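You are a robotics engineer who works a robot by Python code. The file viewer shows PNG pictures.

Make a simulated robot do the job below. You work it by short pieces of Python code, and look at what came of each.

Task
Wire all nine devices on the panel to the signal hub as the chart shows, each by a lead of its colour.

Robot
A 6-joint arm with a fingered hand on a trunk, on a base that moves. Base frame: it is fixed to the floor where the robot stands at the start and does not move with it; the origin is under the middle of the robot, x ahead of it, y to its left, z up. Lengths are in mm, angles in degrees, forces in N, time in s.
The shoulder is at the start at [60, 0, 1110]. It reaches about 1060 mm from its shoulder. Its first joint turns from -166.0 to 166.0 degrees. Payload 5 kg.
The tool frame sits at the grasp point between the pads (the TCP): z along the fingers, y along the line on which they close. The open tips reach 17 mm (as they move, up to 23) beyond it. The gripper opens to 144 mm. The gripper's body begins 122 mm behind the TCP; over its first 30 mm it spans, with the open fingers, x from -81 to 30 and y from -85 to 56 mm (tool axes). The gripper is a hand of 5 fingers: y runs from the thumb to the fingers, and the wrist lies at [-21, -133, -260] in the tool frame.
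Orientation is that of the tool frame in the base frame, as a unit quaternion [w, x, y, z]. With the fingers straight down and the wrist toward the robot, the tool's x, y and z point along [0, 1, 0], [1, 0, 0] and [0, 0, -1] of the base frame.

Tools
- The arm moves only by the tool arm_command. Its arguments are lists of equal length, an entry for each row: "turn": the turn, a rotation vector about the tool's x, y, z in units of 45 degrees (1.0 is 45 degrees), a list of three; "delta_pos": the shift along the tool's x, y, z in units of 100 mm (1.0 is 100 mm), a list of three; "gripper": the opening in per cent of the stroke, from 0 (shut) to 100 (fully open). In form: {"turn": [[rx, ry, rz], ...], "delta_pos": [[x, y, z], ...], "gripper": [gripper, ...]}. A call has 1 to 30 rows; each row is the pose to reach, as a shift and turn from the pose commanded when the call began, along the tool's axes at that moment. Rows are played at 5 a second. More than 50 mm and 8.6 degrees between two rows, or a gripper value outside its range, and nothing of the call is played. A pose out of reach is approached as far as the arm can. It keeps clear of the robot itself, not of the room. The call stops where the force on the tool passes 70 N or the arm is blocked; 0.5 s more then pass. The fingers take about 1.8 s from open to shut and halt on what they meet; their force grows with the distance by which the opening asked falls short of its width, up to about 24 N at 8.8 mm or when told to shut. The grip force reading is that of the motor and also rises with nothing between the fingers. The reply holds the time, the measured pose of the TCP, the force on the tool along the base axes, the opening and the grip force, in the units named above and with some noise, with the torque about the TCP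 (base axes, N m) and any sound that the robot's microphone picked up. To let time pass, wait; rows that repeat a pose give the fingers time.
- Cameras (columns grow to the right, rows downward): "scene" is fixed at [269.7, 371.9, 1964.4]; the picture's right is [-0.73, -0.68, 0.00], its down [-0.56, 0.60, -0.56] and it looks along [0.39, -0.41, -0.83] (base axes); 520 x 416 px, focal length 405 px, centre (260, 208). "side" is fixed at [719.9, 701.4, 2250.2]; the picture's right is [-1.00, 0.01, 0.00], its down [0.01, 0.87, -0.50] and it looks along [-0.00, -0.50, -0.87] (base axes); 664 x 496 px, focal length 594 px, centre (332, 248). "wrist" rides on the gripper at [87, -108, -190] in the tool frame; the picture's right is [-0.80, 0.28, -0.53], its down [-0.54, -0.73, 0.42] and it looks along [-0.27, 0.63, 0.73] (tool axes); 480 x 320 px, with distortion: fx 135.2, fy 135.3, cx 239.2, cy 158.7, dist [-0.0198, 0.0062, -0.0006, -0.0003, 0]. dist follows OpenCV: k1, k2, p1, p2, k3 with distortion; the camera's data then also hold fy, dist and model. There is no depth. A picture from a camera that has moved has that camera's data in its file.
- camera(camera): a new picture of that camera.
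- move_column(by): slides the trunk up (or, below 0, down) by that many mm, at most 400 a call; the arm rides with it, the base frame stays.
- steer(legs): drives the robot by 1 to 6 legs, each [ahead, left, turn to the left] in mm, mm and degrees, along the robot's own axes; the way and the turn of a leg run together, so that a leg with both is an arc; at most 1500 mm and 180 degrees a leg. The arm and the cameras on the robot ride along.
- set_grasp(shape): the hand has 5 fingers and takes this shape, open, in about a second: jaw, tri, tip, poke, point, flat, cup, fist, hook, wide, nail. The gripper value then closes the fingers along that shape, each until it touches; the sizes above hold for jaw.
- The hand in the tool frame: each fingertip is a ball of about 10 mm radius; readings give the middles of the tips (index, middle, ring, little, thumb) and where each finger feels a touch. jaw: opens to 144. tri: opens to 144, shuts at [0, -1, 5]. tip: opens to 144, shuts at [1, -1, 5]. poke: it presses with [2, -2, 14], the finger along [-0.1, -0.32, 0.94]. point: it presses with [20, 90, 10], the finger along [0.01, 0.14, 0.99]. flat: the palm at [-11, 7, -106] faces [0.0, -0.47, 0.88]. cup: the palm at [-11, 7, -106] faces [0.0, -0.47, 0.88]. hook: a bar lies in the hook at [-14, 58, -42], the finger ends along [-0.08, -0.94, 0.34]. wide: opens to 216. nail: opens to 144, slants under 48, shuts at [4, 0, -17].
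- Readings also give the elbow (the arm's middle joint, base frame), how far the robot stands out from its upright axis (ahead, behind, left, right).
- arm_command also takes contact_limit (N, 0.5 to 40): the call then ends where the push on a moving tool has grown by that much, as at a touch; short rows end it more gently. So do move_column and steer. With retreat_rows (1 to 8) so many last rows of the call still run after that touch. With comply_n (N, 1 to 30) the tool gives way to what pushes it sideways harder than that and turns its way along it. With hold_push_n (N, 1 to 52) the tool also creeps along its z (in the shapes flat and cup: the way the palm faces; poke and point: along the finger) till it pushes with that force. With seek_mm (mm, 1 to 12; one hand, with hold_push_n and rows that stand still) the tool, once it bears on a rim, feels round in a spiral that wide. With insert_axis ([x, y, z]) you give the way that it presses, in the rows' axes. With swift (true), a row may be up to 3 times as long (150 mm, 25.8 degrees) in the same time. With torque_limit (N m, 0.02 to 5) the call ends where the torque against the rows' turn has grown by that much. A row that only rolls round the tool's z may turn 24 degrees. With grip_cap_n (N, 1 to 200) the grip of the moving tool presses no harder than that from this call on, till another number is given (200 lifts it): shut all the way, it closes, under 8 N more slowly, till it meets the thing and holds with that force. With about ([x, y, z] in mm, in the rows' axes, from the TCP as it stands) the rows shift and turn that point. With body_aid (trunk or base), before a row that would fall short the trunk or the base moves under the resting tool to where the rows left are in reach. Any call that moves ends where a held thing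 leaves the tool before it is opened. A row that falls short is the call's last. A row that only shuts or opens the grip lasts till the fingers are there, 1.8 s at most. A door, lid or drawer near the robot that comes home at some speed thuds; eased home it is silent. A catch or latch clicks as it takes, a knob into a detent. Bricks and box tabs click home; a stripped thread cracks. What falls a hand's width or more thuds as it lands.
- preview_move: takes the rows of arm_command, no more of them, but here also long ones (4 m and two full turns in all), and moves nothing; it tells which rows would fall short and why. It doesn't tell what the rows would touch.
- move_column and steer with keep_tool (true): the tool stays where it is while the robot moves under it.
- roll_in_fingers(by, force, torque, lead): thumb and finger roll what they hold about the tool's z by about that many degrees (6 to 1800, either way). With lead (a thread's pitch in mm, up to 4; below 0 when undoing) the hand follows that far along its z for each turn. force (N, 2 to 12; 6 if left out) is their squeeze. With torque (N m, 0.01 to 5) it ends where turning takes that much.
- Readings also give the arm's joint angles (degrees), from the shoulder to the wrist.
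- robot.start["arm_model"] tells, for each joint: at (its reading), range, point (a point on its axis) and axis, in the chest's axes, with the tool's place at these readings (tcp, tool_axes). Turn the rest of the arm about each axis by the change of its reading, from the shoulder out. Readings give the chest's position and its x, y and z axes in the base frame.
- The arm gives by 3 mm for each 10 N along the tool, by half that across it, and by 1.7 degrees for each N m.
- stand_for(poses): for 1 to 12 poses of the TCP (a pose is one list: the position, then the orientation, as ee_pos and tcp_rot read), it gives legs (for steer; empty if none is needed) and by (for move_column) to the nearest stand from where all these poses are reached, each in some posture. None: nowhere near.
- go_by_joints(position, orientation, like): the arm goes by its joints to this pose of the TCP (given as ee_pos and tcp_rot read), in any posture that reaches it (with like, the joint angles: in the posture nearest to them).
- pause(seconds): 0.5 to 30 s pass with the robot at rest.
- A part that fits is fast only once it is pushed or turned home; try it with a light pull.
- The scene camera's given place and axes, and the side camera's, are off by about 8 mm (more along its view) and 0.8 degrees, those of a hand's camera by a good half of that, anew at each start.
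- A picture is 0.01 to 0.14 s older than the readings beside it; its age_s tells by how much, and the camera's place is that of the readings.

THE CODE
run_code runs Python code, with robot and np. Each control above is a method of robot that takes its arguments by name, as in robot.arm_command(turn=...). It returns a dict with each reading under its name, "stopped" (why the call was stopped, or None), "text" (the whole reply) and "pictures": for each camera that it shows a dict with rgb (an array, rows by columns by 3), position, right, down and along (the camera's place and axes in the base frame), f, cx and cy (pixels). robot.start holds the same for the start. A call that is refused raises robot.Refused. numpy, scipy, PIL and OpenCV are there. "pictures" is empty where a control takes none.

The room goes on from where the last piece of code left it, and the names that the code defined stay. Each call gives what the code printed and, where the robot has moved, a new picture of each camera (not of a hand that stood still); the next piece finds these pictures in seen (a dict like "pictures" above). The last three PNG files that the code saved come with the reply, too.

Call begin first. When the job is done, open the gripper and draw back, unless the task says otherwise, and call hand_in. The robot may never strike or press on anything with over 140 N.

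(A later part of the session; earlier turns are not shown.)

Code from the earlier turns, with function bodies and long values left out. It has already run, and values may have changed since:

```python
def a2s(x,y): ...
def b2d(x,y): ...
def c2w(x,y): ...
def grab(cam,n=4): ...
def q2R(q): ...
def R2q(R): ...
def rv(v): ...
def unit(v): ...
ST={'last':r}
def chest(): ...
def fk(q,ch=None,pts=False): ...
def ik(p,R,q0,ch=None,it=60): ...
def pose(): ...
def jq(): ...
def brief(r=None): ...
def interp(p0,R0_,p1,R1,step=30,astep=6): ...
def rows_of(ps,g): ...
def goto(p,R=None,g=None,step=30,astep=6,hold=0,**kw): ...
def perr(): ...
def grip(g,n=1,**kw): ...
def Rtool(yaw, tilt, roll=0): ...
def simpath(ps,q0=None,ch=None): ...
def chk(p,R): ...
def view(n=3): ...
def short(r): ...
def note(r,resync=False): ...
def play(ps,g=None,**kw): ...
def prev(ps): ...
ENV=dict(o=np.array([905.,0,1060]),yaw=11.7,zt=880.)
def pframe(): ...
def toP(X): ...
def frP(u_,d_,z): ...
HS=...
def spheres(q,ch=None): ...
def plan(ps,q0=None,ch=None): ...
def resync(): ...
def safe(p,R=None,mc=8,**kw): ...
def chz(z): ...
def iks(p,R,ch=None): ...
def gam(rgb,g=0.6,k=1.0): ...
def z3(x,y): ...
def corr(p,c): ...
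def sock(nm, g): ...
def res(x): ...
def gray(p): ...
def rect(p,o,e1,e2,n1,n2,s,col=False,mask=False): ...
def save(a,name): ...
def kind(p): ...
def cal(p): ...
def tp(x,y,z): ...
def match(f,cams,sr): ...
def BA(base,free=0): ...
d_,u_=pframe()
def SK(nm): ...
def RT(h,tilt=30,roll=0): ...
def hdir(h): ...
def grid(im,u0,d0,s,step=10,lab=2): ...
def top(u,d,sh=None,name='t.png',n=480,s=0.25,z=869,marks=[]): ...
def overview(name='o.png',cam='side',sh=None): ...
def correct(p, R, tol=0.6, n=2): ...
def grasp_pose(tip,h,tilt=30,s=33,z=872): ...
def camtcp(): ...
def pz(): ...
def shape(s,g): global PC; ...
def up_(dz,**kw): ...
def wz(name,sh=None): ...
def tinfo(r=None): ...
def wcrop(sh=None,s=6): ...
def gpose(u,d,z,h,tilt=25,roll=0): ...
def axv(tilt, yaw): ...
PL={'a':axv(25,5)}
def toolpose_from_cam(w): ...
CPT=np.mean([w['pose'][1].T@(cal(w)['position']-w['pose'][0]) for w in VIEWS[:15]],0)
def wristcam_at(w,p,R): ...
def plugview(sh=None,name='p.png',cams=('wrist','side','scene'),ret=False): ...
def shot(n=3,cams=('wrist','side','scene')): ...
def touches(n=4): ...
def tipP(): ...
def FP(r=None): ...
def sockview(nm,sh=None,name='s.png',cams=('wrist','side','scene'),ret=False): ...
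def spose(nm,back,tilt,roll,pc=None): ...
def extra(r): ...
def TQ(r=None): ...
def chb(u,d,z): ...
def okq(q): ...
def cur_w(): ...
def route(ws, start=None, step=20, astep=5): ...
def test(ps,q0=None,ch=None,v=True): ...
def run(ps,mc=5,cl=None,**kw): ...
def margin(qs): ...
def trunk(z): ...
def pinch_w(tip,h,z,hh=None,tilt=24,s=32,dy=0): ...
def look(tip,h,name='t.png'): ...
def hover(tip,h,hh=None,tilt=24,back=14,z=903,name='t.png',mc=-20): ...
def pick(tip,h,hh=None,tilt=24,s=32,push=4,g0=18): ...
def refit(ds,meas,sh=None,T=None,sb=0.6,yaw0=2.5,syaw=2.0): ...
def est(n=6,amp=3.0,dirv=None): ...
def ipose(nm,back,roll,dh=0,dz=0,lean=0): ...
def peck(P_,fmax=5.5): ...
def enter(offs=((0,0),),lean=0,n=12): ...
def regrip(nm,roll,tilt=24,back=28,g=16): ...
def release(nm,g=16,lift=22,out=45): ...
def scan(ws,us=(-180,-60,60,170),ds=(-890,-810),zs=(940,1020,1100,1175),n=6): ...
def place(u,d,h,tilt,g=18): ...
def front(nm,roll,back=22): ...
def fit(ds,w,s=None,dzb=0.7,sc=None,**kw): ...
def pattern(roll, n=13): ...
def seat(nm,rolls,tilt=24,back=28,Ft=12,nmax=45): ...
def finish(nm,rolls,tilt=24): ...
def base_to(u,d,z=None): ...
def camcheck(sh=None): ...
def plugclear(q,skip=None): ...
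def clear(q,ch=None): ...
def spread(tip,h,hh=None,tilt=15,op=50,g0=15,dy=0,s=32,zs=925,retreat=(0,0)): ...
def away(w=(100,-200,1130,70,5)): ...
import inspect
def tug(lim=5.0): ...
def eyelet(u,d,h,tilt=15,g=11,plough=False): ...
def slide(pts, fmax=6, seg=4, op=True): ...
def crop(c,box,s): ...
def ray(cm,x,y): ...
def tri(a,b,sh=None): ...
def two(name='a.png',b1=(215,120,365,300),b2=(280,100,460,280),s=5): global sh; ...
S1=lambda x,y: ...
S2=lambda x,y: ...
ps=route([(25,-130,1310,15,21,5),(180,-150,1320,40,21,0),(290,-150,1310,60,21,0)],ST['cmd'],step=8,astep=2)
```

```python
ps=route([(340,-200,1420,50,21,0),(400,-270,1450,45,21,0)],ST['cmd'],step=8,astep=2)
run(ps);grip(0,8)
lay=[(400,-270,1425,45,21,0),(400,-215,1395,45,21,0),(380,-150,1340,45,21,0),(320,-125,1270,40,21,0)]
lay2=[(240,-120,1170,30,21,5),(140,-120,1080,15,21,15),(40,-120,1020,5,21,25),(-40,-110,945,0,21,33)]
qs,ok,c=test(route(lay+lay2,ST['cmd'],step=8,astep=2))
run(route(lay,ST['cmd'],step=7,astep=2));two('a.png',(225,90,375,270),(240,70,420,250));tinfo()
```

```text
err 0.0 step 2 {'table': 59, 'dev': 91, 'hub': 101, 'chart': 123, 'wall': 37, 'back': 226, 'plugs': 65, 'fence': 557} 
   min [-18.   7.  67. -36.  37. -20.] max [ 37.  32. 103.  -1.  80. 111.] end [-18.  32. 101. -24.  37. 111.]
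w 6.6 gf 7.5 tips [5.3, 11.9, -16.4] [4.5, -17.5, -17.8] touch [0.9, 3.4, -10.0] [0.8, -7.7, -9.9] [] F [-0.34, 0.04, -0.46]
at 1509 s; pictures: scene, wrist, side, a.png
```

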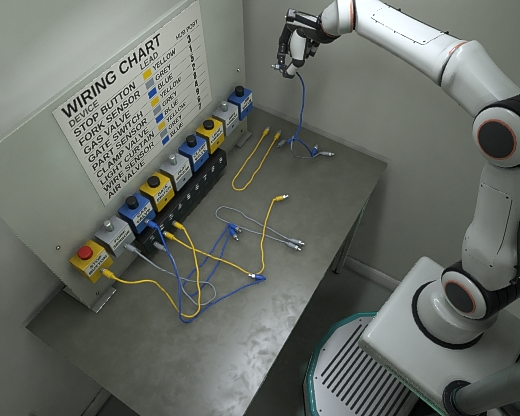

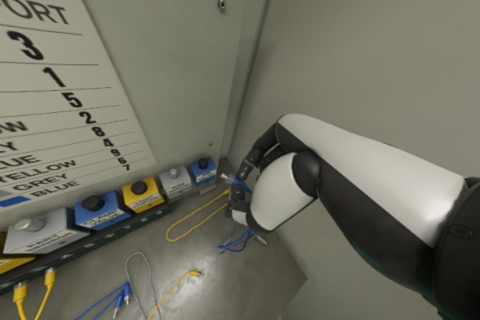

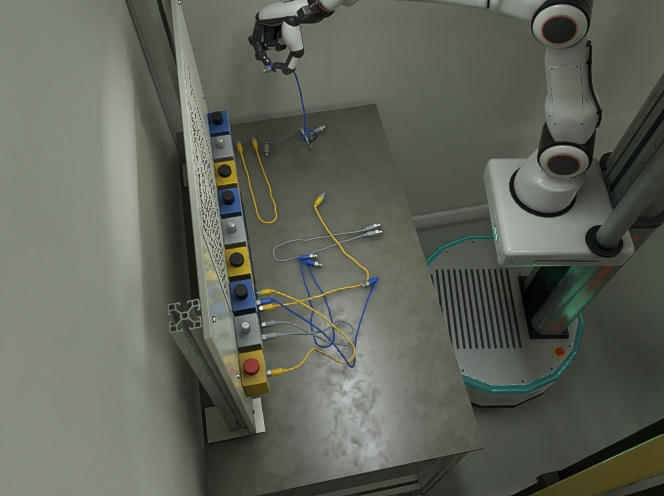

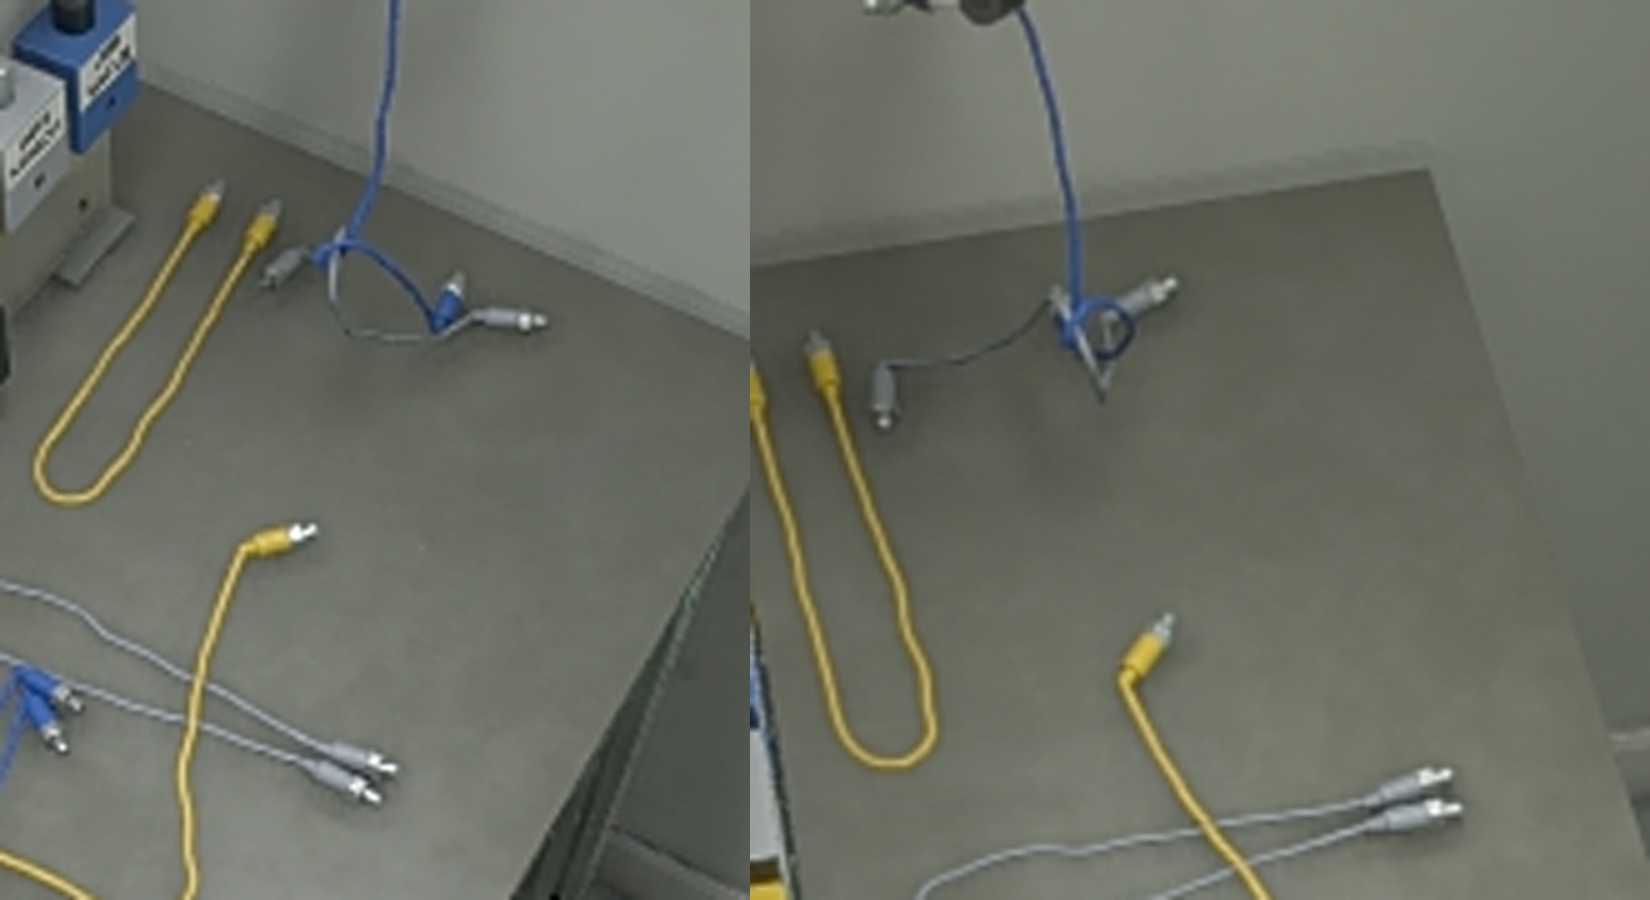

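```python
lay2=[(200,-160,1240,30,21,3),(80,-165,1170,15,21,10),(-10,-150,1070,5,21,22),(-42,-115,975,0,21,33),(-42,-105,945,0,21,33)]
run(route(lay2,ST['cmd'],step=7,astep=2));tinfo()
trunk(1110)
front('h4',33);overview()
```

```text
w 5.9 gf 7.5 tips [5.3, 11.9, -16.4] [3.6, -15.2, -18.0] touch [1.4, 5.5, -9.7] [2.0, -8.0, -10.2] [] F [-1.1, -0.1, -0.2] 
touch [[0.7, 5.0, -9.2], [1.7, -8.3, -10.9]] w 6.0
t 1537.6 p [850.1, 29.8, 916.5] F [-0.2, -0.1, -0.3] w 6.0 gf 7.3 q [-16.8, 36.4, 0.0, 84.8, -24.7, 53.3, 102.6]  {'mean force': [0.09, 0.01, -0.49], 'touch': [[0.5, 5.0, -9.4], None, None, None, [1.7, -8.7, -10.4]]}
at 1538 s; pictures: scene, wrist, side, p.png, o.png
```

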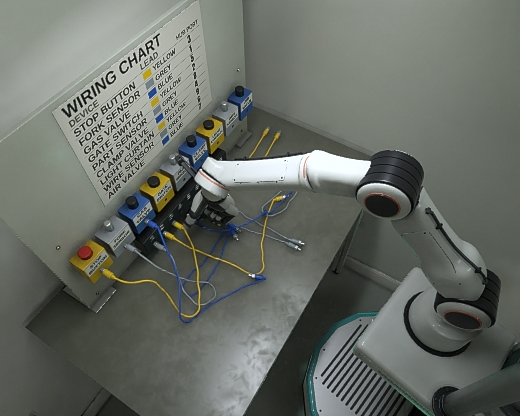

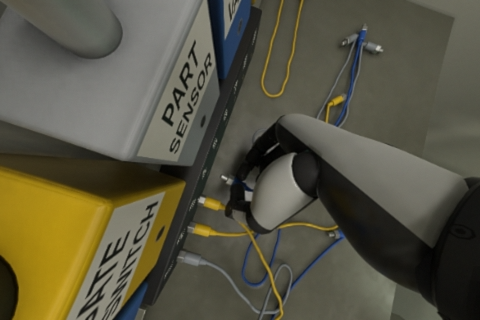

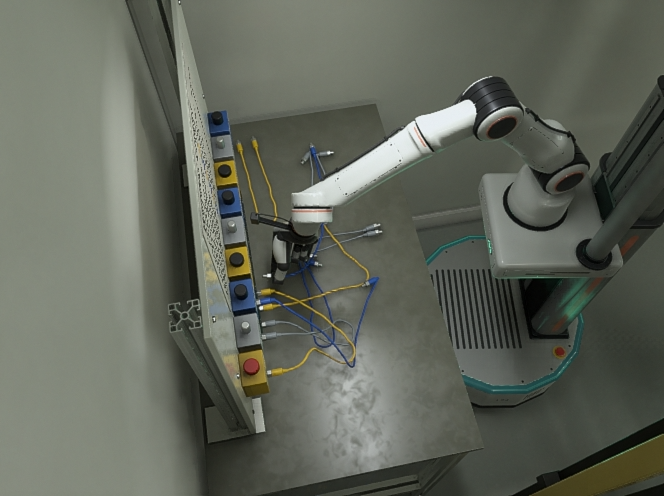

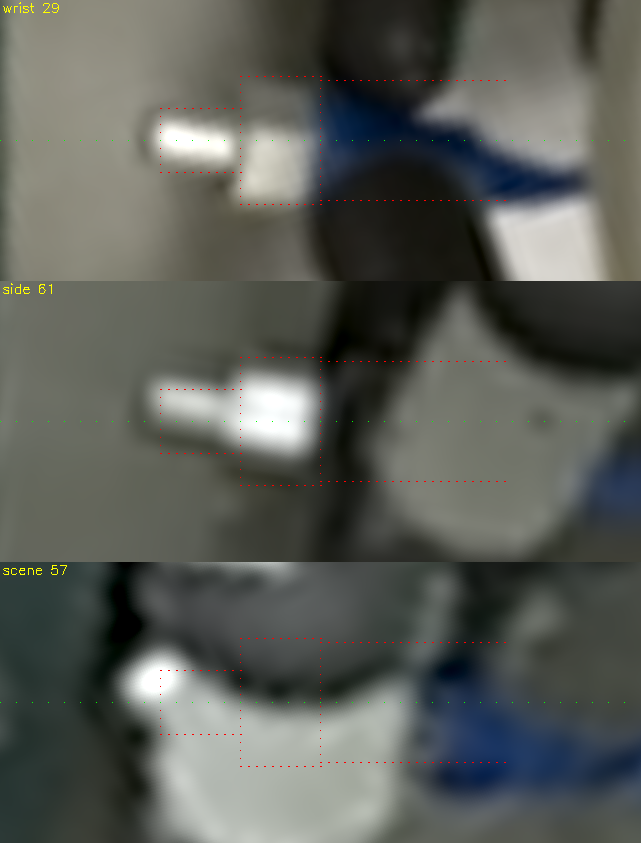

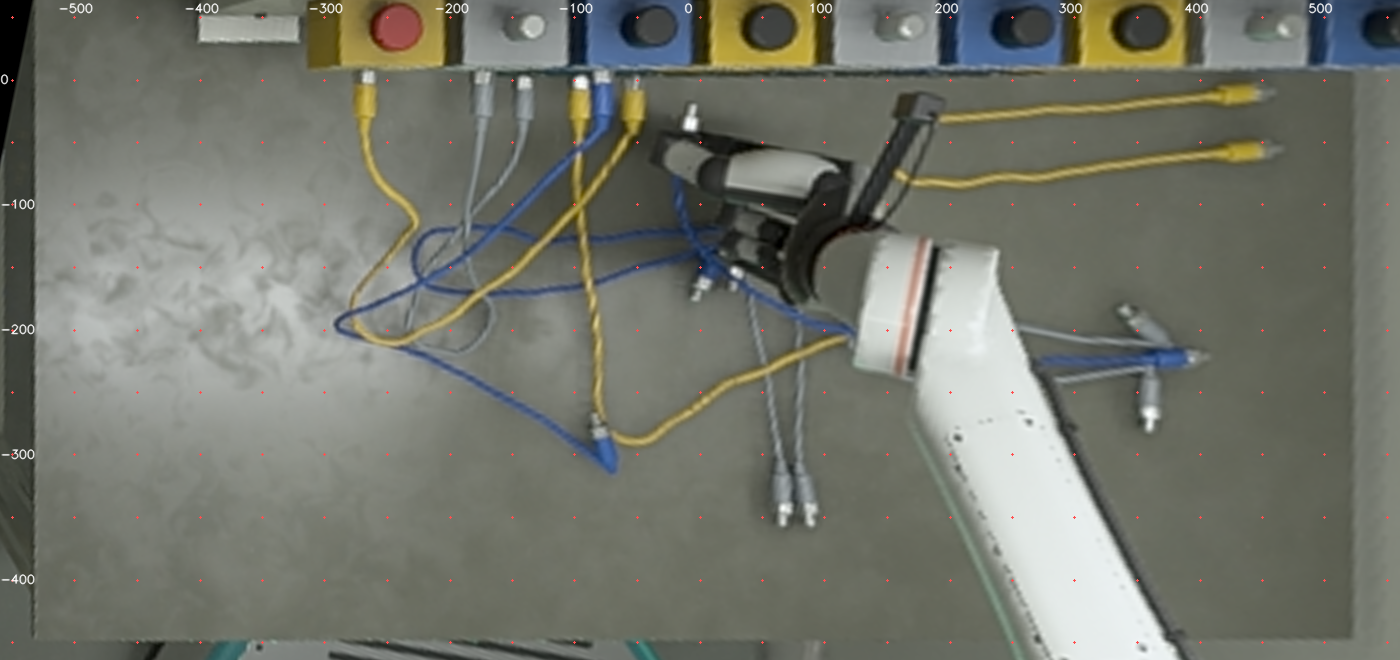

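```python
PL0={k:v.copy() for k,v in PL.items()}
refit(-1.2,{'wrist':[(2,0.2),(14,-0.8),(43,-4.3)],'side':[(2,2.2),(14,0.3)],'scene':[(-1,2.5),(38,-3.3)]},T=ST['T']+np.cross(PL['a'],[0,1,0])*-1.5,yaw0=1.5,syaw=2.5)
for rl in (20,25,30,35):
    for ln in (0,3.5,6,8):
        p,R=ipose('h4',-5,rl,lean=ln);q,e=ik(p,R,jq());c=clear(q);print(rl,ln,toP(p+R@CPT).round(),{k:round(c[k]) for k in ('dev','hub','chart','plugs')})
```

```text
dy,dz [-0.2 -2.3] bias [-0.2  0.5  0.6] tip [32.6 -3.4 -6.1] tilt 9.2 yaw 2.2
20 0 [ -75.   29. 1136.] {'dev': -3, 'hub': 11, 'chart': -3, 'plugs': 12}
20 3.5 [ -74.   18. 1137.] {'dev': -2, 'hub': 13, 'chart': 8, 'plugs': 10}
20 6 [ -74.   10. 1137.] {'dev': -1, 'hub': 15, 'chart': 16, 'plugs': 9}
20 8 [ -74.    3. 1137.] {'dev': -1, 'hub': 15, 'chart': 23, 'plugs': 8}
25 0 [ -57.   29. 1138.] {'dev': -1, 'hub': 12, 'chart': -4, 'plugs': 15}
25 3.5 [ -56.   18. 1139.] {'dev': 0, 'hub': 14, 'chart': 8, 'plugs': 14}
25 6 [ -56.   10. 1139.] {'dev': 1, 'hub': 15, 'chart': 16, 'plugs': 12}
25 8 [ -56.    3. 1139.] {'dev': 1, 'hub': 15, 'chart': 23, 'plugs': 11}
30 0 [ -38.   29. 1139.] {'dev': 0, 'hub': 12, 'chart': -4, 'plugs': 19}
30 3.5 [ -38.   18. 1140.] {'dev': 1, 'hub': 14, 'chart': 8, 'plugs': 17}
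30 6 [ -38.   10. 1140.] {'dev': 1, 'hub': 15, 'chart': 16, 'plugs': 16}
30 8 [ -38.    3. 1140.] {'dev': 2, 'hub': 15, 'chart': 23, 'plugs': 14}
35 0 [ -20.   29. 1137.] {'dev': -1, 'hub': 13, 'chart': -3, 'plugs': 22}
35 3.5 [ -19.   18. 1138.] {'dev': 0, 'hub': 14, 'chart': 8, 'plugs': 20}
35 6 [ -19.   10. 1139.] {'dev': 0, 'hub': 15, 'chart': 16, 'plugs': 19}
35 8 [ -19.    3. 1139.] {'dev': 1, 'hub': 15, 'chart': 23, 'plugs': 18}
at 1538 s; pictures: none, as the robot has not moved
```

```python
KR=[22,12,18,18,12,18,18,12,18]
def _clear(q,ch=None):
    Sp=spheres(q,ch);Y=toP(Sp[:,:3]);r=Sp[:,3]
    dz=np.where(Y[:,1]>-447-r,Y[:,2]-ENV['zt']-r,999)
    def box(u0,u1,d0,d1,z0,z1):
        return (np.linalg.norm(np.maximum(np.maximum(np.array([u0,d0,z0])-Y,Y-np.array([u1,d1,z1])),0),axis=1)-r).min()
    kn=min(box(0.4+82*(i-4)-k,0.4+82*(i-4)+k,8,42,1097,1126) for i,k in enumerate(KR))
    return dict(table=dz.min(),dev=min(box(-363,363,0,48,1022,1097),kn),hub=box(-198,198,0,48,905,978),chart=box(-400,400,47,100,860,1560),wall=(545-Y[:,0]-r).min(),back=(150-Y[:,1]-r).min())
for rl in (27,30,33):
    for ln in (3.5,5,7):
        p,R=ipose('h4',-5,rl,lean=ln);q,e=ik(p,R,jq());c=clear(q);print(rl,ln,toP(p+R@CPT).round(),{k:round(c[k]) for k in ('dev','hub','chart','plugs')})
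print(HS.round().tolist())
```

```text
27 3.5 [ -49.   18. 1139.] {'dev': 5, 'hub': 14, 'chart': 8, 'plugs': 15}
27 5 [ -49.   13. 1140.] {'dev': 5, 'hub': 15, 'chart': 13, 'plugs': 14}
27 7 [ -49.    7. 1140.] {'dev': 5, 'hub': 15, 'chart': 20, 'plugs': 13}
30 3.5 [ -38.   18. 1140.] {'dev': 10, 'hub': 14, 'chart': 8, 'plugs': 17}
30 5 [ -38.   13. 1140.] {'dev': 12, 'hub': 15, 'chart': 13, 'plugs': 16}
30 7 [ -38.    7. 1140.] {'dev': 13, 'hub': 15, 'chart': 20, 'plugs': 15}
33 3.5 [ -27.   18. 1139.] {'dev': 6, 'hub': 14, 'chart': 8, 'plugs': 19}
33 5 [ -27.   13. 1139.] {'dev': 6, 'hub': 15, 'chart': 13, 'plugs': 18}
33 7 [ -26.    7. 1139.] {'dev': 6, 'hub': 15, 'chart': 20, 'plugs': 17}
[[5.0, 40.0, -28.0, 11.0], [6.0, 58.0, -50.0, 12.0], [10.0, 45.0, -90.0, 15.0], [4.0, -42.0, -28.0, 12.0], [8.0, -45.0, -58.0, 17.0], [10.0, -45.0, -90.0, 24.0], [-15.0, 45.0, -45.0, 12.0], [-38.0, 42.0, -55.0, 12.0], [-60.0, 35.0, -65.0, 12.0], [-15.0, 15.0, -45.0, 11.0], [-38.0, 12.0, -58.0, 11.0], [-58.0, 5.0, -70.0, 11.0], [0.0, 25.0, -115.0, 30.0], [-50.0, 25.0, -115.0, 30.0], [0.0, -20.0, -145.0, 30.0], [-50.0, -20.0, -145.0, 30.0], [-21.0, -60.0, -170.0, 42.0], [-21.0, -91.0, -204.0, 42.0], [84.0, -111.0, -189.0, 20.0], [85.0, -125.0, -215.0, 20.0], [-21.0, -133.0, -260.0, 55.0]]
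at 1538 s; pictures: none, as the robot has not moved
```

```python
ST['tgt']=('h4',30)
goto(*ipose('h4',22,30,lean=4),step=4,astep=2,hold=1)
hit=enter(pattern(30),lean=4)
```

```text
est [-0.1 -0.5  0.7]
(0.0, 0.0) k 1.8 span 1.8 [-0.3  0.4  0.1  1.6  3.5  5.8] [ 0.2 -5.8  0.2] 4.7
(0.02, 1.4) k 1.8 span 2.4 [-0.2 -0.6  1.2  2.3  3.3  5.6] [ 0.3 -5.6  0.5] 4.9
(-0.02, -1.4) k 3.0 span 2.4 [ 0.3 -0.2  0.3  0.5  4.   4.8  4.5  7.3] [ 0.9 -7.3 -0.8] 4.1
(1.21, 0.68) k 2.4 span 2.4 [ 0.  -0.1  1.2  1.5  2.4  4.8  6.8] [-0.3 -6.8  0.5] 4.2
(-1.19, 0.72) k 2.4 span 1.8 [ 0.4 -0.3  0.1  0.7  3.7  4.1  5.5] [ 0.3 -5.5  0.4] 3.8
(1.19, -0.72) k 2.4 span 2.4 [-0.3 -0.2  0.2  2.2  4.   3.7  5.7] [ 0.3 -5.7  0. ] 3.4
(-1.21, -0.68) k 2.4 span 2.4 [-0.3  0.1  0.4  1.6  1.7  3.4  5.9] [ 0.6 -5.9  0.4] 3.4
(0.05, 2.8) k 1.8 span 1.8 [ 0.  -0.1  0.6  1.8  3.4  5.9] [ 0.1 -5.9  0. ] 3.1
(-0.05, -2.8) k 3.0 span 2.4 [-0.1  0.4  2.   1.1  1.6  4.3  4.7  6.4] [ 0.6 -6.4  0.9] 3.4
(1.24, 2.08) k 3.0 span 3.0 [ 0.   0.2 -0.3  2.1  1.8  5.1  5.   6.3] [ 0.4 -6.3  0.5] 3.9
(-1.16, 2.12) k 2.4 span 1.8 [0.2 0.1 0.4 1.1 3.3 3.6 5.9] [-0.5 -5.9  0.9] 3.7
(1.16, -2.12) k 2.4 span 2.4 [0.  0.2 0.7 2.6 3.8 4.3 6.1] [ 0.2 -6.1  0.1] 3.6
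(-1.24, -2.08) k 1.8 span 1.2 [ 0.  -0.1 -0.3 -0.1  3.1  5.9] [ 0.8 -5.9  0.1] 4.4
hit False [-39.4  -1.6 928.9]
w 4.3 gf 7.2 tips [4.8, 12.6, -14.7] [3.7, -15.9, -17.7] touch [3.5, 4.4, -9.4] [0.3, -7.9, -6.6] [] F [0.1, -0.6, -0.5]
at 1639 s; pictures: scene, wrist, side, s.png
```

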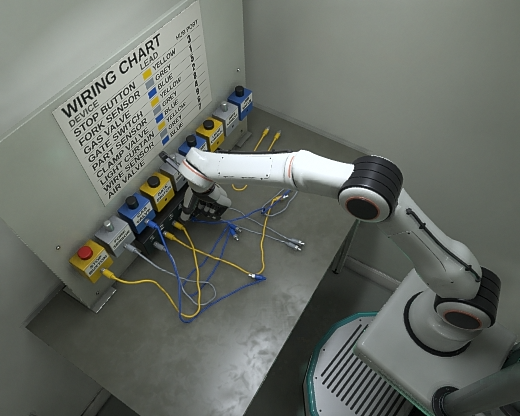

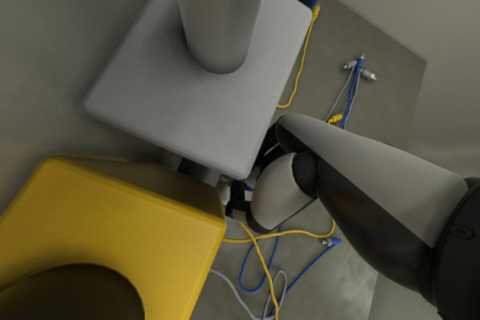

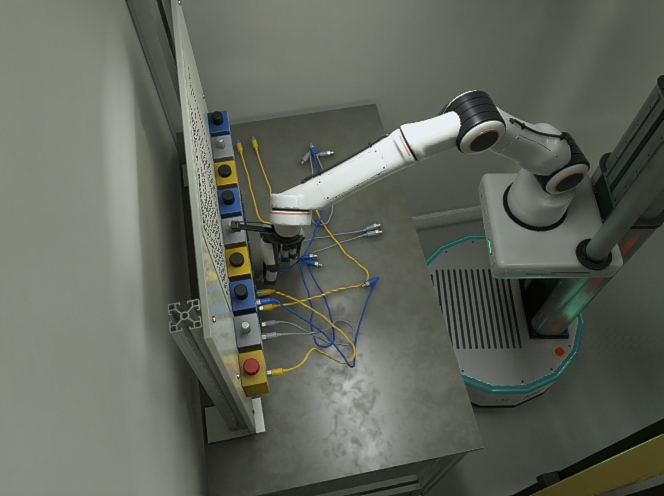

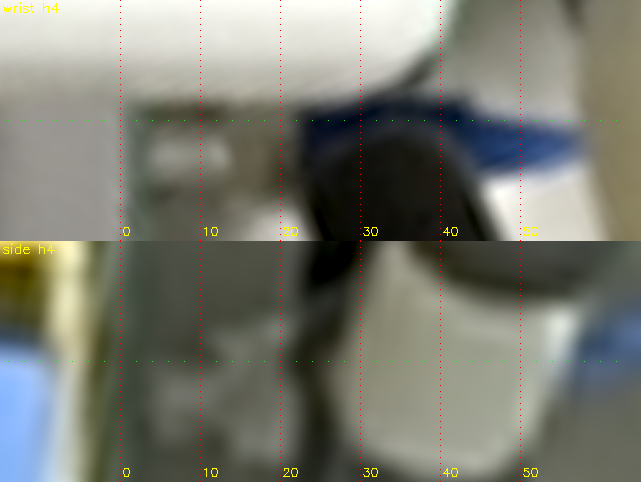

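```python
goto(*ipose('h4',30,30,lean=6),step=4,astep=2,hold=1);print(est(10,4,-d_));goto(*ipose('h4',30,30,lean=6),hold=1)
ST['T']=touches(3);print(ST['T']);tinfo();sh=shot(6);plugview();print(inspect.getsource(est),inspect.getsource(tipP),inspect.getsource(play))
```

```text
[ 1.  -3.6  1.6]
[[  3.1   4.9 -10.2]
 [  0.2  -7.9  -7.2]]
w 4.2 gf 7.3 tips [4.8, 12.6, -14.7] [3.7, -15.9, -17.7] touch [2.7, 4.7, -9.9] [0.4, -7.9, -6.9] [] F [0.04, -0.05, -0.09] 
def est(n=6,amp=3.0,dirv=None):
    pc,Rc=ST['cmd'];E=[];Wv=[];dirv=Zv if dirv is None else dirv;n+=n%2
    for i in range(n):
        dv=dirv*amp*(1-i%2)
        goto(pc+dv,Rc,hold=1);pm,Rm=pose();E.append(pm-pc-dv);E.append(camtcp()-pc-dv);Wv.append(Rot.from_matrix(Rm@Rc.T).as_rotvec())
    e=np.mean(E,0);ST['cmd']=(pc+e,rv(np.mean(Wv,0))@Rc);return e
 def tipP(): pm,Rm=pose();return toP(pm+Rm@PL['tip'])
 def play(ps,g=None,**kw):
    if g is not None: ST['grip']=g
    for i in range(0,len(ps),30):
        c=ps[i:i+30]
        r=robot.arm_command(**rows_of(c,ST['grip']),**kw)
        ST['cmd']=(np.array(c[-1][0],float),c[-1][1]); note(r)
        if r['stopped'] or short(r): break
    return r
at 1650 s; pictures: scene, wrist, side, p.png
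```

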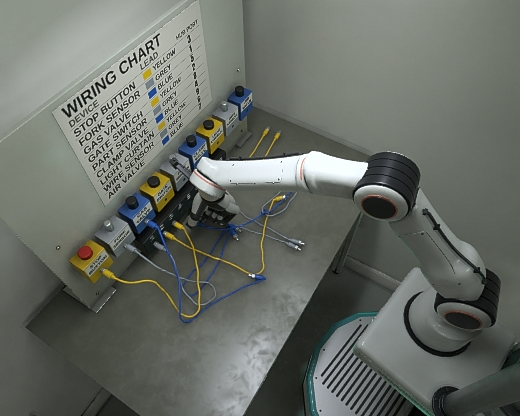

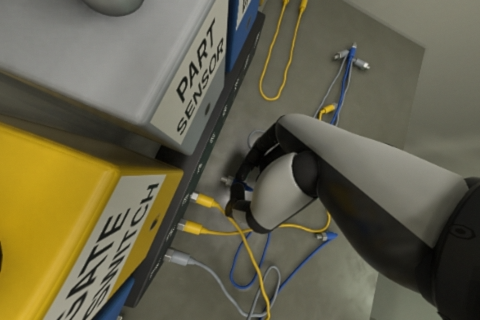

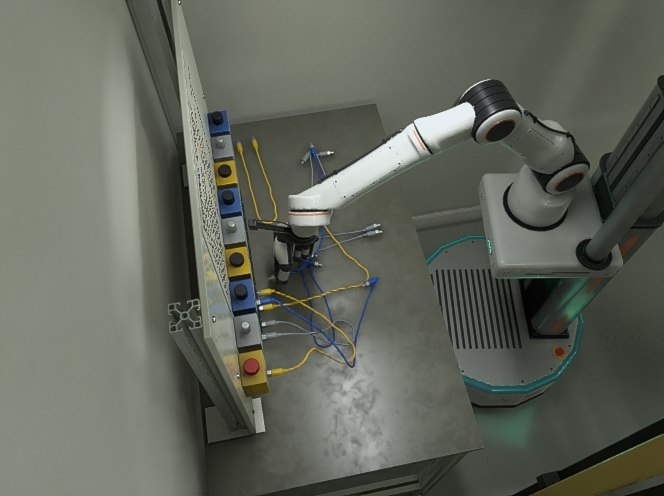

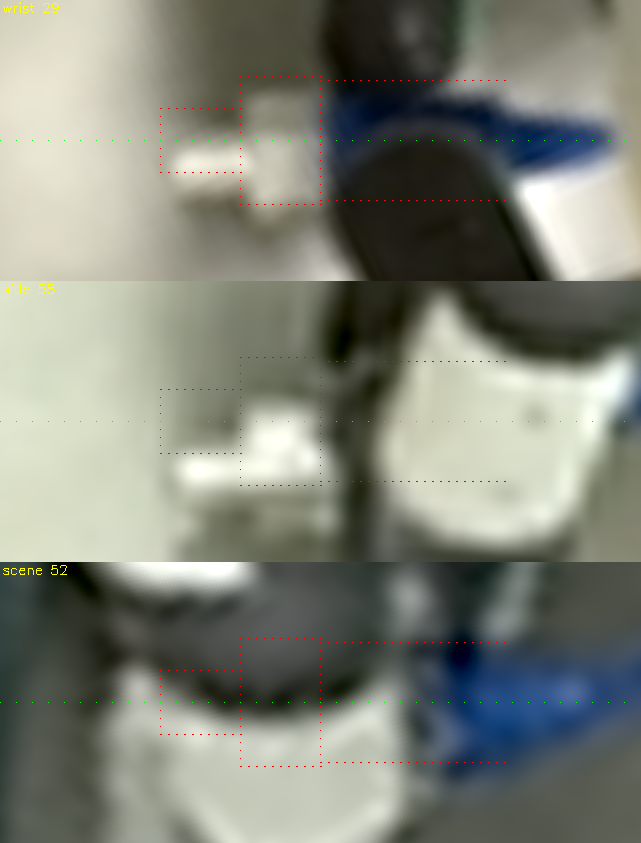

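```python
def enter(offs=((0,0),),lean=0,n=12):
    nm,roll=ST['tgt']
    goto(*ipose(nm,7,roll,lean=lean),step=5,astep=2,hold=1);print('est',est(n,4,-d_))
    hit=False
    for j,(du,dz) in enumerate(offs):
        P_=lambda b:ipose(nm,b,roll,du,dz,lean)
        if j and j%2==0: goto(*P_(3.5),step=2,hold=1);print('est',est(8,4,-d_))
        k,span,Fs,f=peck(P_);print((du,dz),'k %.1f span %.1f'%(k,span),Fs,f,ST['last']['gripper_width'])
        if span>3.3 or ST['last']['gripper_width']<2.5: hit=True;break
        goto(*P_(2.5),step=2)
    ST['dep']=k;ST['off']=(du,dz,lean);print('hit',hit,tipP());tinfo()
    sh=shot();sh['wrist']=wristcam_at(sh['wrist'],sh['cmd'][0]-d_*(1.2 if hit else 0),sh['cmd'][1]);sockview(nm,cams=('wrist','side'));return hit
fit(1.4,[(4,-3.2),(16,-1.9),(44,0)],[(4,-5.6),(15,-4.2)],sc=[(40,-1.3)],yaw0=2,syaw=3)
tl=np.degrees(np.arctan2(PL['a'][2],PL['a'][0]))
hit=enter(pattern(30,7),lean=float(np.clip(17-tl,0,2)))
```

```text
dy,dz [0.3 7.4] bias [ 0.   0.  -0.1] tip [30.1 -3.   0.9] tilt 16.8 yaw 2.9
cam at 5 deep [ -35.1    6.4 1146.6] {'table': 53, 'dev': 14, 'hub': 14, 'chart': 20, 'wall': 459, 'back': 123, 'plugs': 22, 'fence': 551} 0.0
est [ 0.3  0.2 -0.5]
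(0.0, 0.0) k 3.0 span 2.4 [-0.3  0.1  0.2 -0.1  1.5  5.1  5.2  6.2] [ 0.1 -6.2  0.8] 4.3
(0.02, 1.4) k 3.0 span 2.4 [ 0.2 -0.3  0.   0.8  2.4  4.6  5.5  6.4] [-0.7 -6.4  1.6] 4.4
est [ 0.1 -0.2  0.1]
(-0.02, -1.4) k 3.0 span 1.8 [ 0.4 -0.2  0.1  0.6  1.   4.   5.   5.6] [-0.8 -5.6  1.4] 4.3
(1.21, 0.68) k 2.4 span 1.8 [0.4 0.  0.1 0.2 2.2 3.2 5.7] [-0.3 -5.7  1. ] 4.1
est [ 0.2 -0.5 -0.9]
(-1.19, 0.72) k 3.0 span 1.8 [ 0.2 -0.2 -0.4  0.5  0.8  3.2  5.   5.6] [-0.1 -5.6  1. ] 4.1
(1.19, -0.72) k 2.4 span 1.2 [ 0.2 -0.3  0.  -0.1 -0.2  3.3  5.5] [-0.1 -5.5  1. ] 4.1
est [ 0.7 -0.5 -0.2]
(-1.21, -0.68) k 3.6 span 1.8 [-0.2  0.6  0.2  0.2  1.2  0.8  3.2  4.7  5.5] [-0.1 -5.5 -0.1] 3.1
hit False [-42.6  -2.9 929.7]
w 4.4 gf 6.8 tips [5.3, 12.1, -14.9] [3.7, -15.0, -18.1] touch [2.2, 4.8, -10.4] [-0.4, -7.4, -7.1] [] F [0.2, -0.3, -1.1]
at 1729 s; pictures: scene, wrist, side, s.png
```

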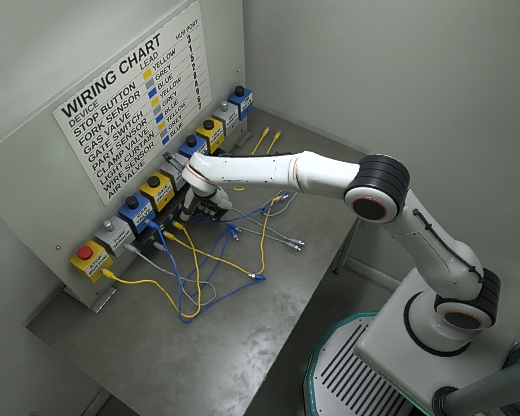

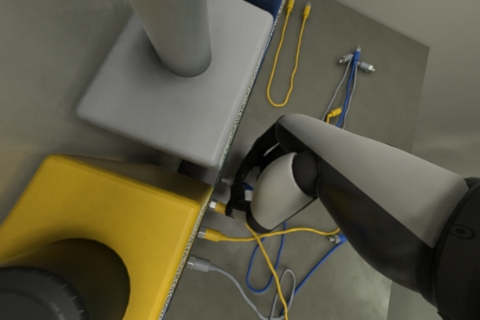

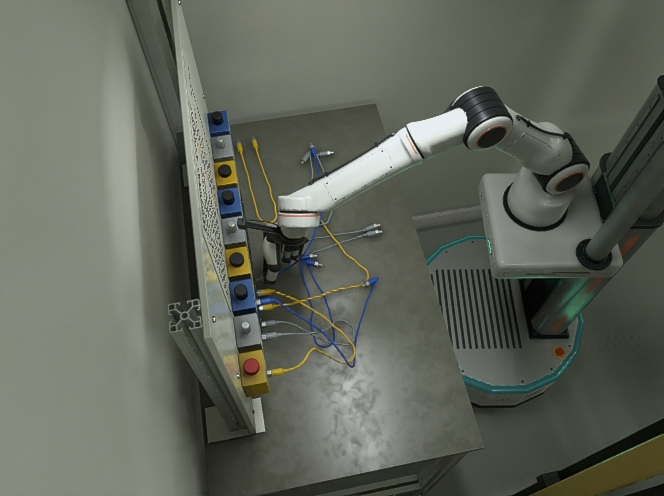

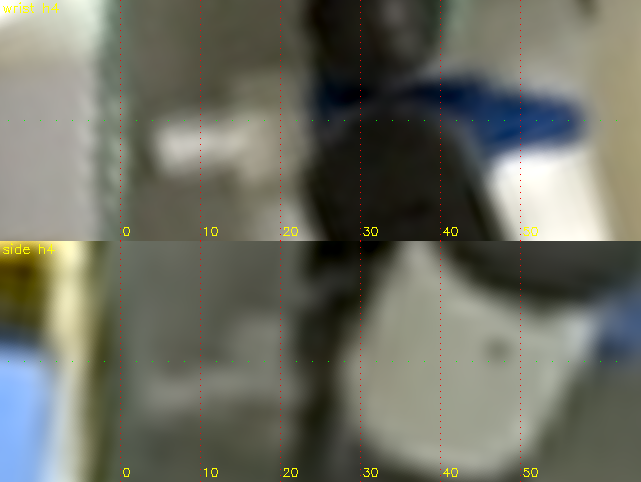

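```python
def repick(u,d,h,tilt=22,s=30,g=15,ds=0):
    est(4);goto(*gpose(u,d,884,h,tilt),step=6)
    r=goto(*gpose(u,d,865,h,tilt),step=2,contact_limit=3);z=pz()[2];print('down',r.get('touch'),pz())
    if z>875.5: print('TOO HIGH');return False
    r=robot.arm_command(**rows_of([ST['cmd']]*5,[7,10,g,g,g]));note(r);ST['grip']=g
    up_(3);goto(*gpose(*pinch_w((u,d),h,874,None,tilt,ds)),step=2);r=goto(*gpose(*pinch_w((u,d),h,865,None,tilt,ds)),step=2,contact_limit=3);print('down',pz())
    R=ST['cmd'][1]
    r=grip(0,3,grip_cap_n=7,hold_push_n=4,insert_axis=(R.T@[0,0,-1]).tolist());ST['cmd']=pose();tinfo()
    if not 6<r['gripper_width']<13: return False
    r=up_(7,step=2.5,hold=1)
    if not r['stopped']:
        grip(0,3,grip_cap_n=14);r=grip(0,4,grip_cap_n=30);tinfo()
        r=up_(8,step=3,hold=1)
    if r['stopped'] or r['gripper_width']<3: tinfo();return False
    T=touches(2);PL['a']=axv(tilt-1,3);PL['tip']=T.mean(0)+PL['a']*(s-1)+np.cross(PL['a'],[0,1,0])*0.5
    return True
goto(*ipose('h4',35,30,lean=4),step=5,astep=2)
ps=route([(-25,-80,930,0,22,15),(-17,-80,900,0,22,0)],ST['cmd'],step=8,astep=3)
qs,ok,c=test(ps+[gpose(-17,-80,871,0,22)])
run(ps,mc=3);est(4);look((-17,-50),0)
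```

```text
err 0.0 step 4 {'table': 7, 'dev': 47, 'hub': 58, 'chart': 77, 'wall': 461, 'back': 180, 'plugs': 19, 'fence': 492} 
   min [-28.  33.  89. -72.  52. 110.] max [-19.  43.  93. -33.  66. 135.] end [-28.  43.  90. -72.  64. 135.]
at 1736 s; pictures: scene, wrist, side, t.png
```

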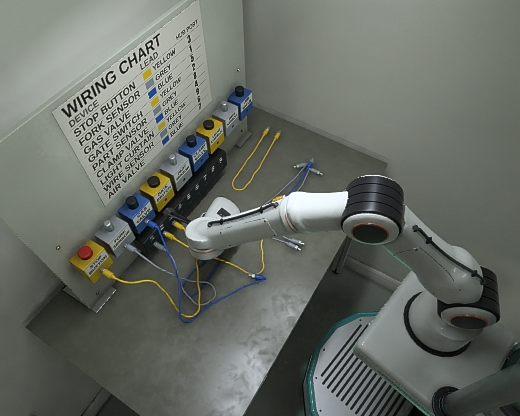

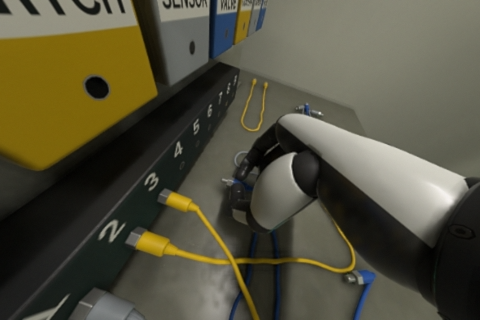

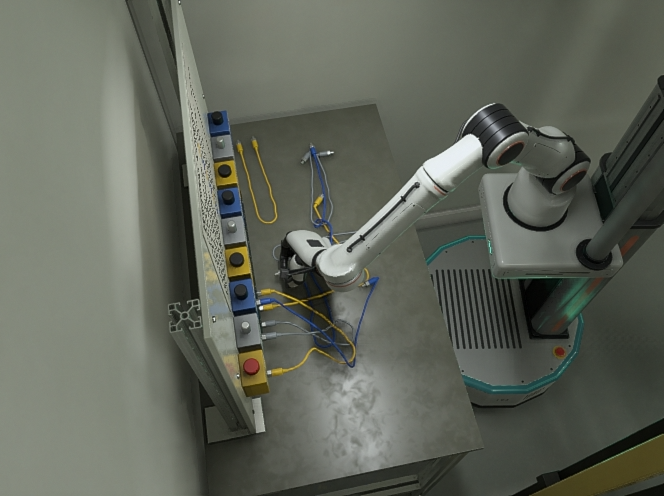

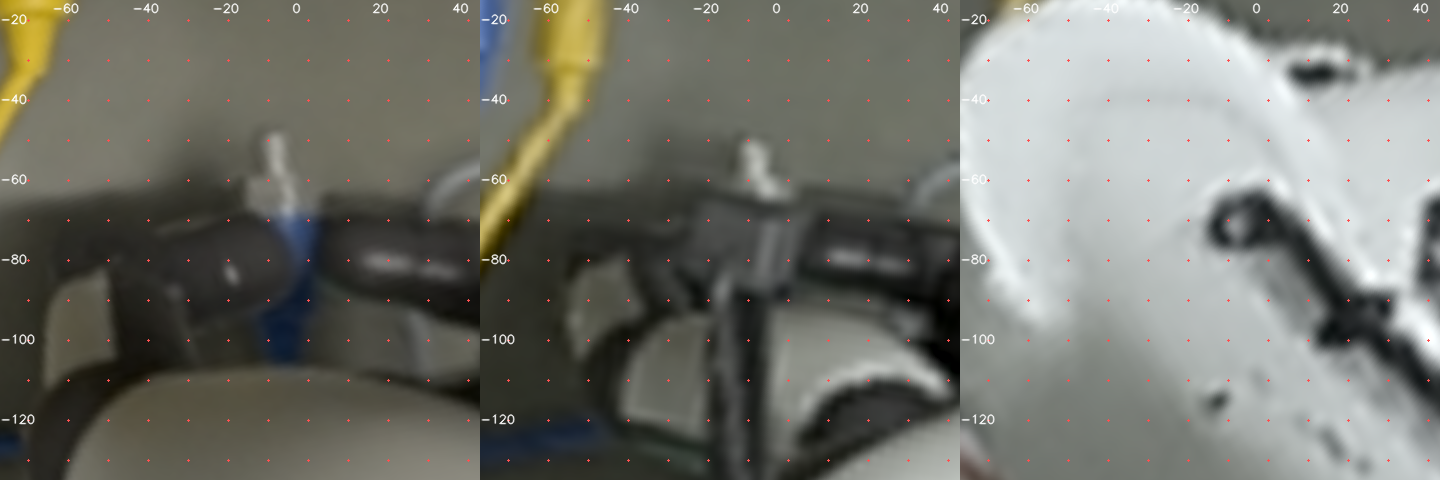

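```python
ok=repick(-17,-80,0,22,s=30,ds=1.5)
print(ok)
if ok:
    r=grip(0,3,grip_cap_n=18);tinfo()
    run(route([(-20,-80,915,0,22,5),(-35,-70,930,0,22,30)],ST['cmd'],step=8,astep=3),mc=3)
    front('h4',31)
else: look((-17,-50),0)
```

```text
down [[2.9, 4.7, -10.4], None, None, None, [2.3, -8.1, -6.7]] [-17.  -80.5 877.5]
TOO HIGH
False
at 1741 s; pictures: scene, wrist, side, t.png
```

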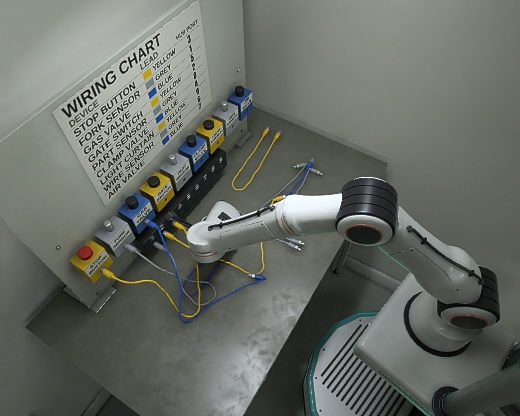

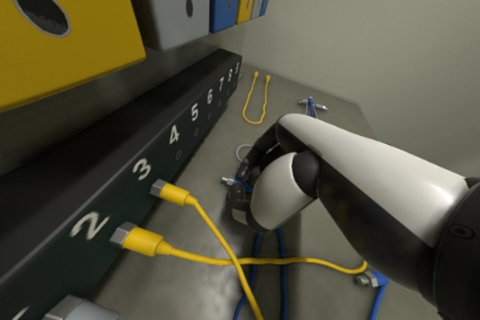

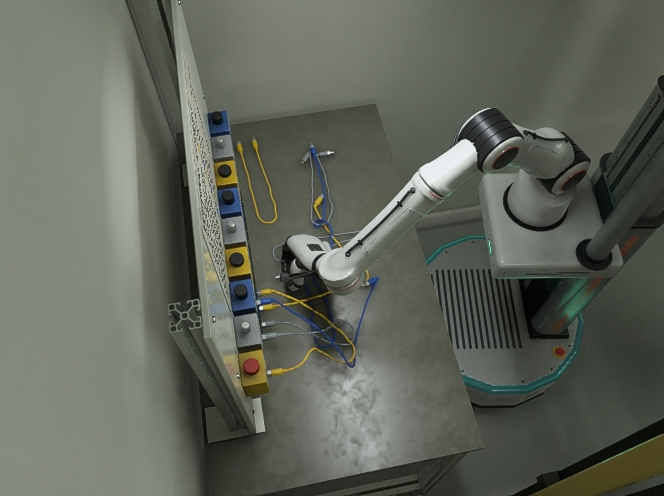

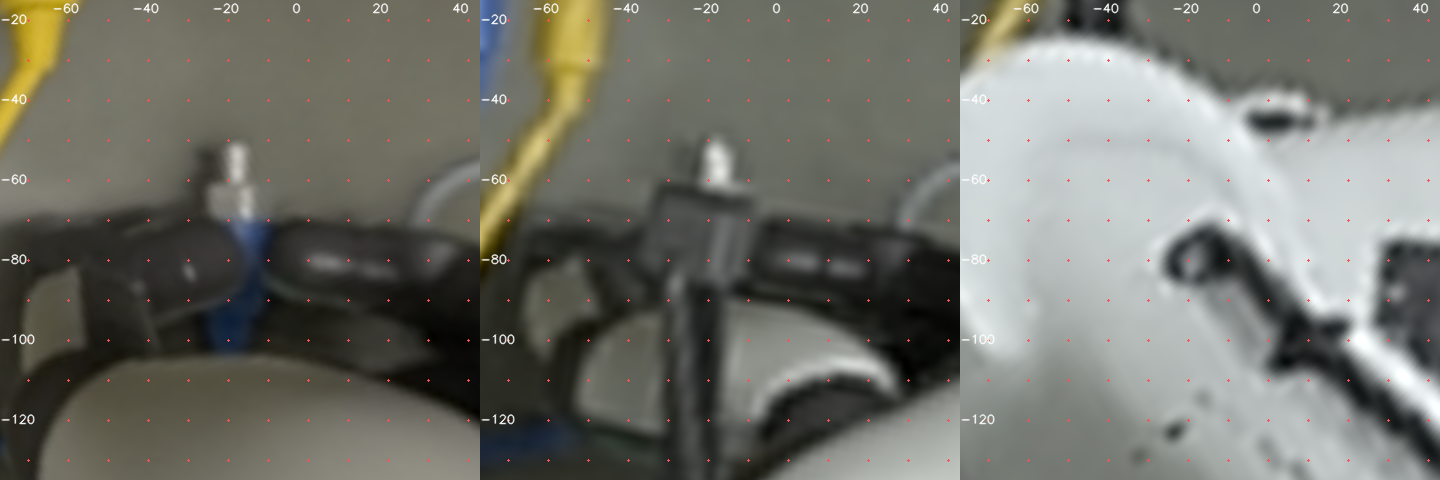

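```python
exec(inspect.getsource(repick).replace('z>875.5','z>882'))
up_(3)
ok=repick(-17,-80,0,22,s=30,ds=1.5)
print(ok)
if ok:
    r=grip(0,3,grip_cap_n=18);tinfo()
    run(route([(-20,-80,915,0,22,5),(-35,-70,930,0,22,30)],ST['cmd'],step=8,astep=3),mc=3)
    front('h4',31)
else: look((-17,-50),0)
```

```text
down [[2.0, 5.5, -9.8], None, None, None, [1.1, -8.3, -7.4]] [-16.9 -79.2 877.8]
down [-17.4 -82.3 871.4]
w 10.7 gf 7.0 tips [4.8, 15.3, -17.2] [3.2, -15.5, -18.7] touch [3.3, 7.2, -15.3] [0.0, -11.7, -14.3] [] F [-0.71, 0.04, 3.59] 
w 7.1 gf 23.8 tips [4.3, 13.3, -17.0] [3.6, -13.9, -18.3] touch [4.9, 6.9, -13.4] [2.5, -5.5, -16.0] [] F [-0.04, 0.14, -0.2] 
True
w 7.2 gf 19.2 tips [4.3, 13.3, -17.0] [4.4, -14.3, -17.9] touch [3.4, 6.9, -14.4] [3.0, -7.1, -16.1] [] F [0.17, 0.07, 0.04] 
touch [[4.6, 7.1, -14.1], [2.9, -7.1, -15.0]] w 6.8
t 1769.4 p [850.7, 31.9, 916.4] F [0.1, -0.5, -0.3] w 6.8 gf 18.1 q [-18.1, 36.2, 0.0, 85.2, -28.5, 53.2, 106.9]  {'mean force': [0.24, -0.27, 0.06], 'touch': [[5.0, 6.9, -13.8], None, None, None, [3.5, -6.5, -14.7]]}
at 1770 s; pictures: scene, wrist, side, p.png
```

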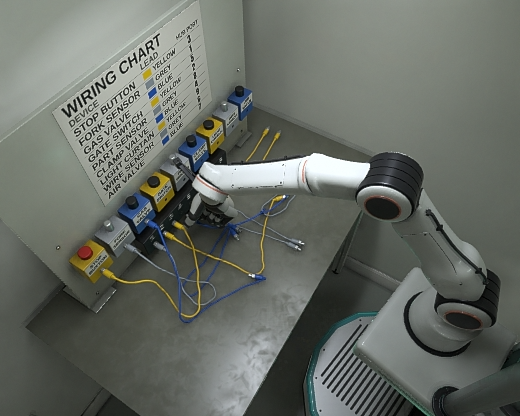

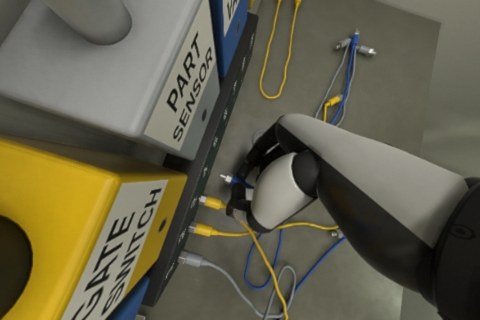

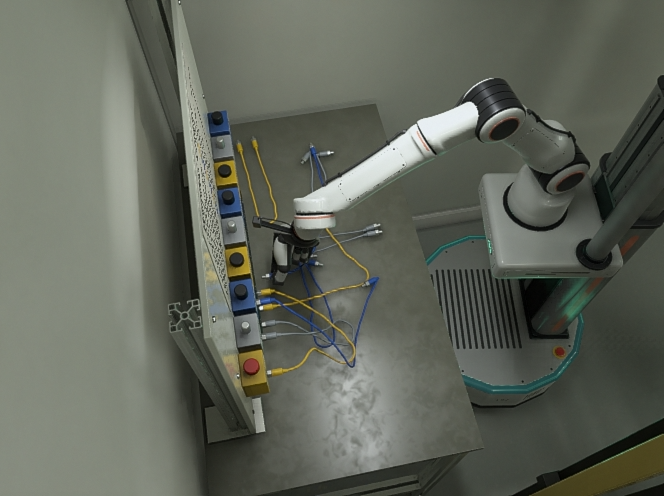

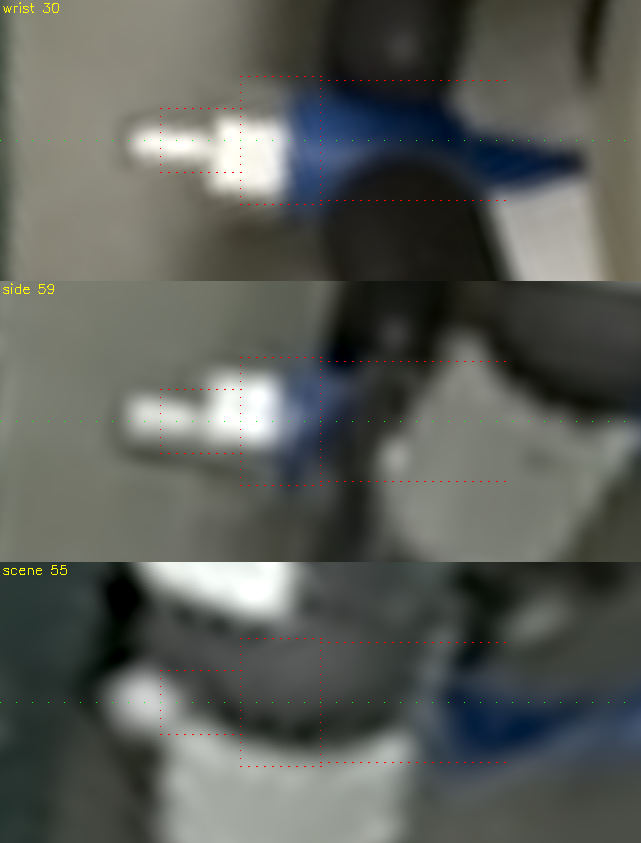

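```python
fit(-3.8,[(0,-0.5),(11,-1.3),(18,-1.7),(42,-3.1)],[(-1,0.0),(17,-0.6)],sc=[(-2,0.2),(38,-3.2)],yaw0=2,syaw=2.5)
tl=np.degrees(np.arctan2(PL['a'][2],PL['a'][0]))
hit=enter(pattern(31,7),lean=float(np.clip(18-tl,0,2)))
```

```text
dy,dz [-0.8 -0.6] bias [-0.1  0.2 -0.1] tip [34.2 -1.7 -3.1] tilt 16.3 yaw 2.0
cam at 5 deep [ -35.1    3.7 1142.9] {'table': 49, 'dev': 15, 'hub': 18, 'chart': 23, 'wall': 458, 'back': 126, 'plugs': 18, 'fence': 553} 0.0
est [ 0.4 -0.4  0.1]
(0.0, 0.0) k 2.4 span 1.8 [0.  0.3 0.5 0.7 2.9 4.5 5.6] [ 0.4 -5.6  0.4] 6.8
(0.05, 1.4) k 5.4 span 5.4 [0.  0.1 0.7 2.1 2.6 3.4 4.4 3.4 5.  4.8 5.5 5.9] [-0.6 -5.9 -0.2] 6.4
hit True [-41.9   3.4 931. ]
w 6.4 gf 17.8 tips [6.3, 13.7, -15.7] [3.9, -14.0, -18.0] touch [5.2, 5.7, -12.4] [5.5, -7.0, -12.8] [] F [-5.9, -0.54, -0.17]
at 1794 s; pictures: scene, wrist, side, s.png
```

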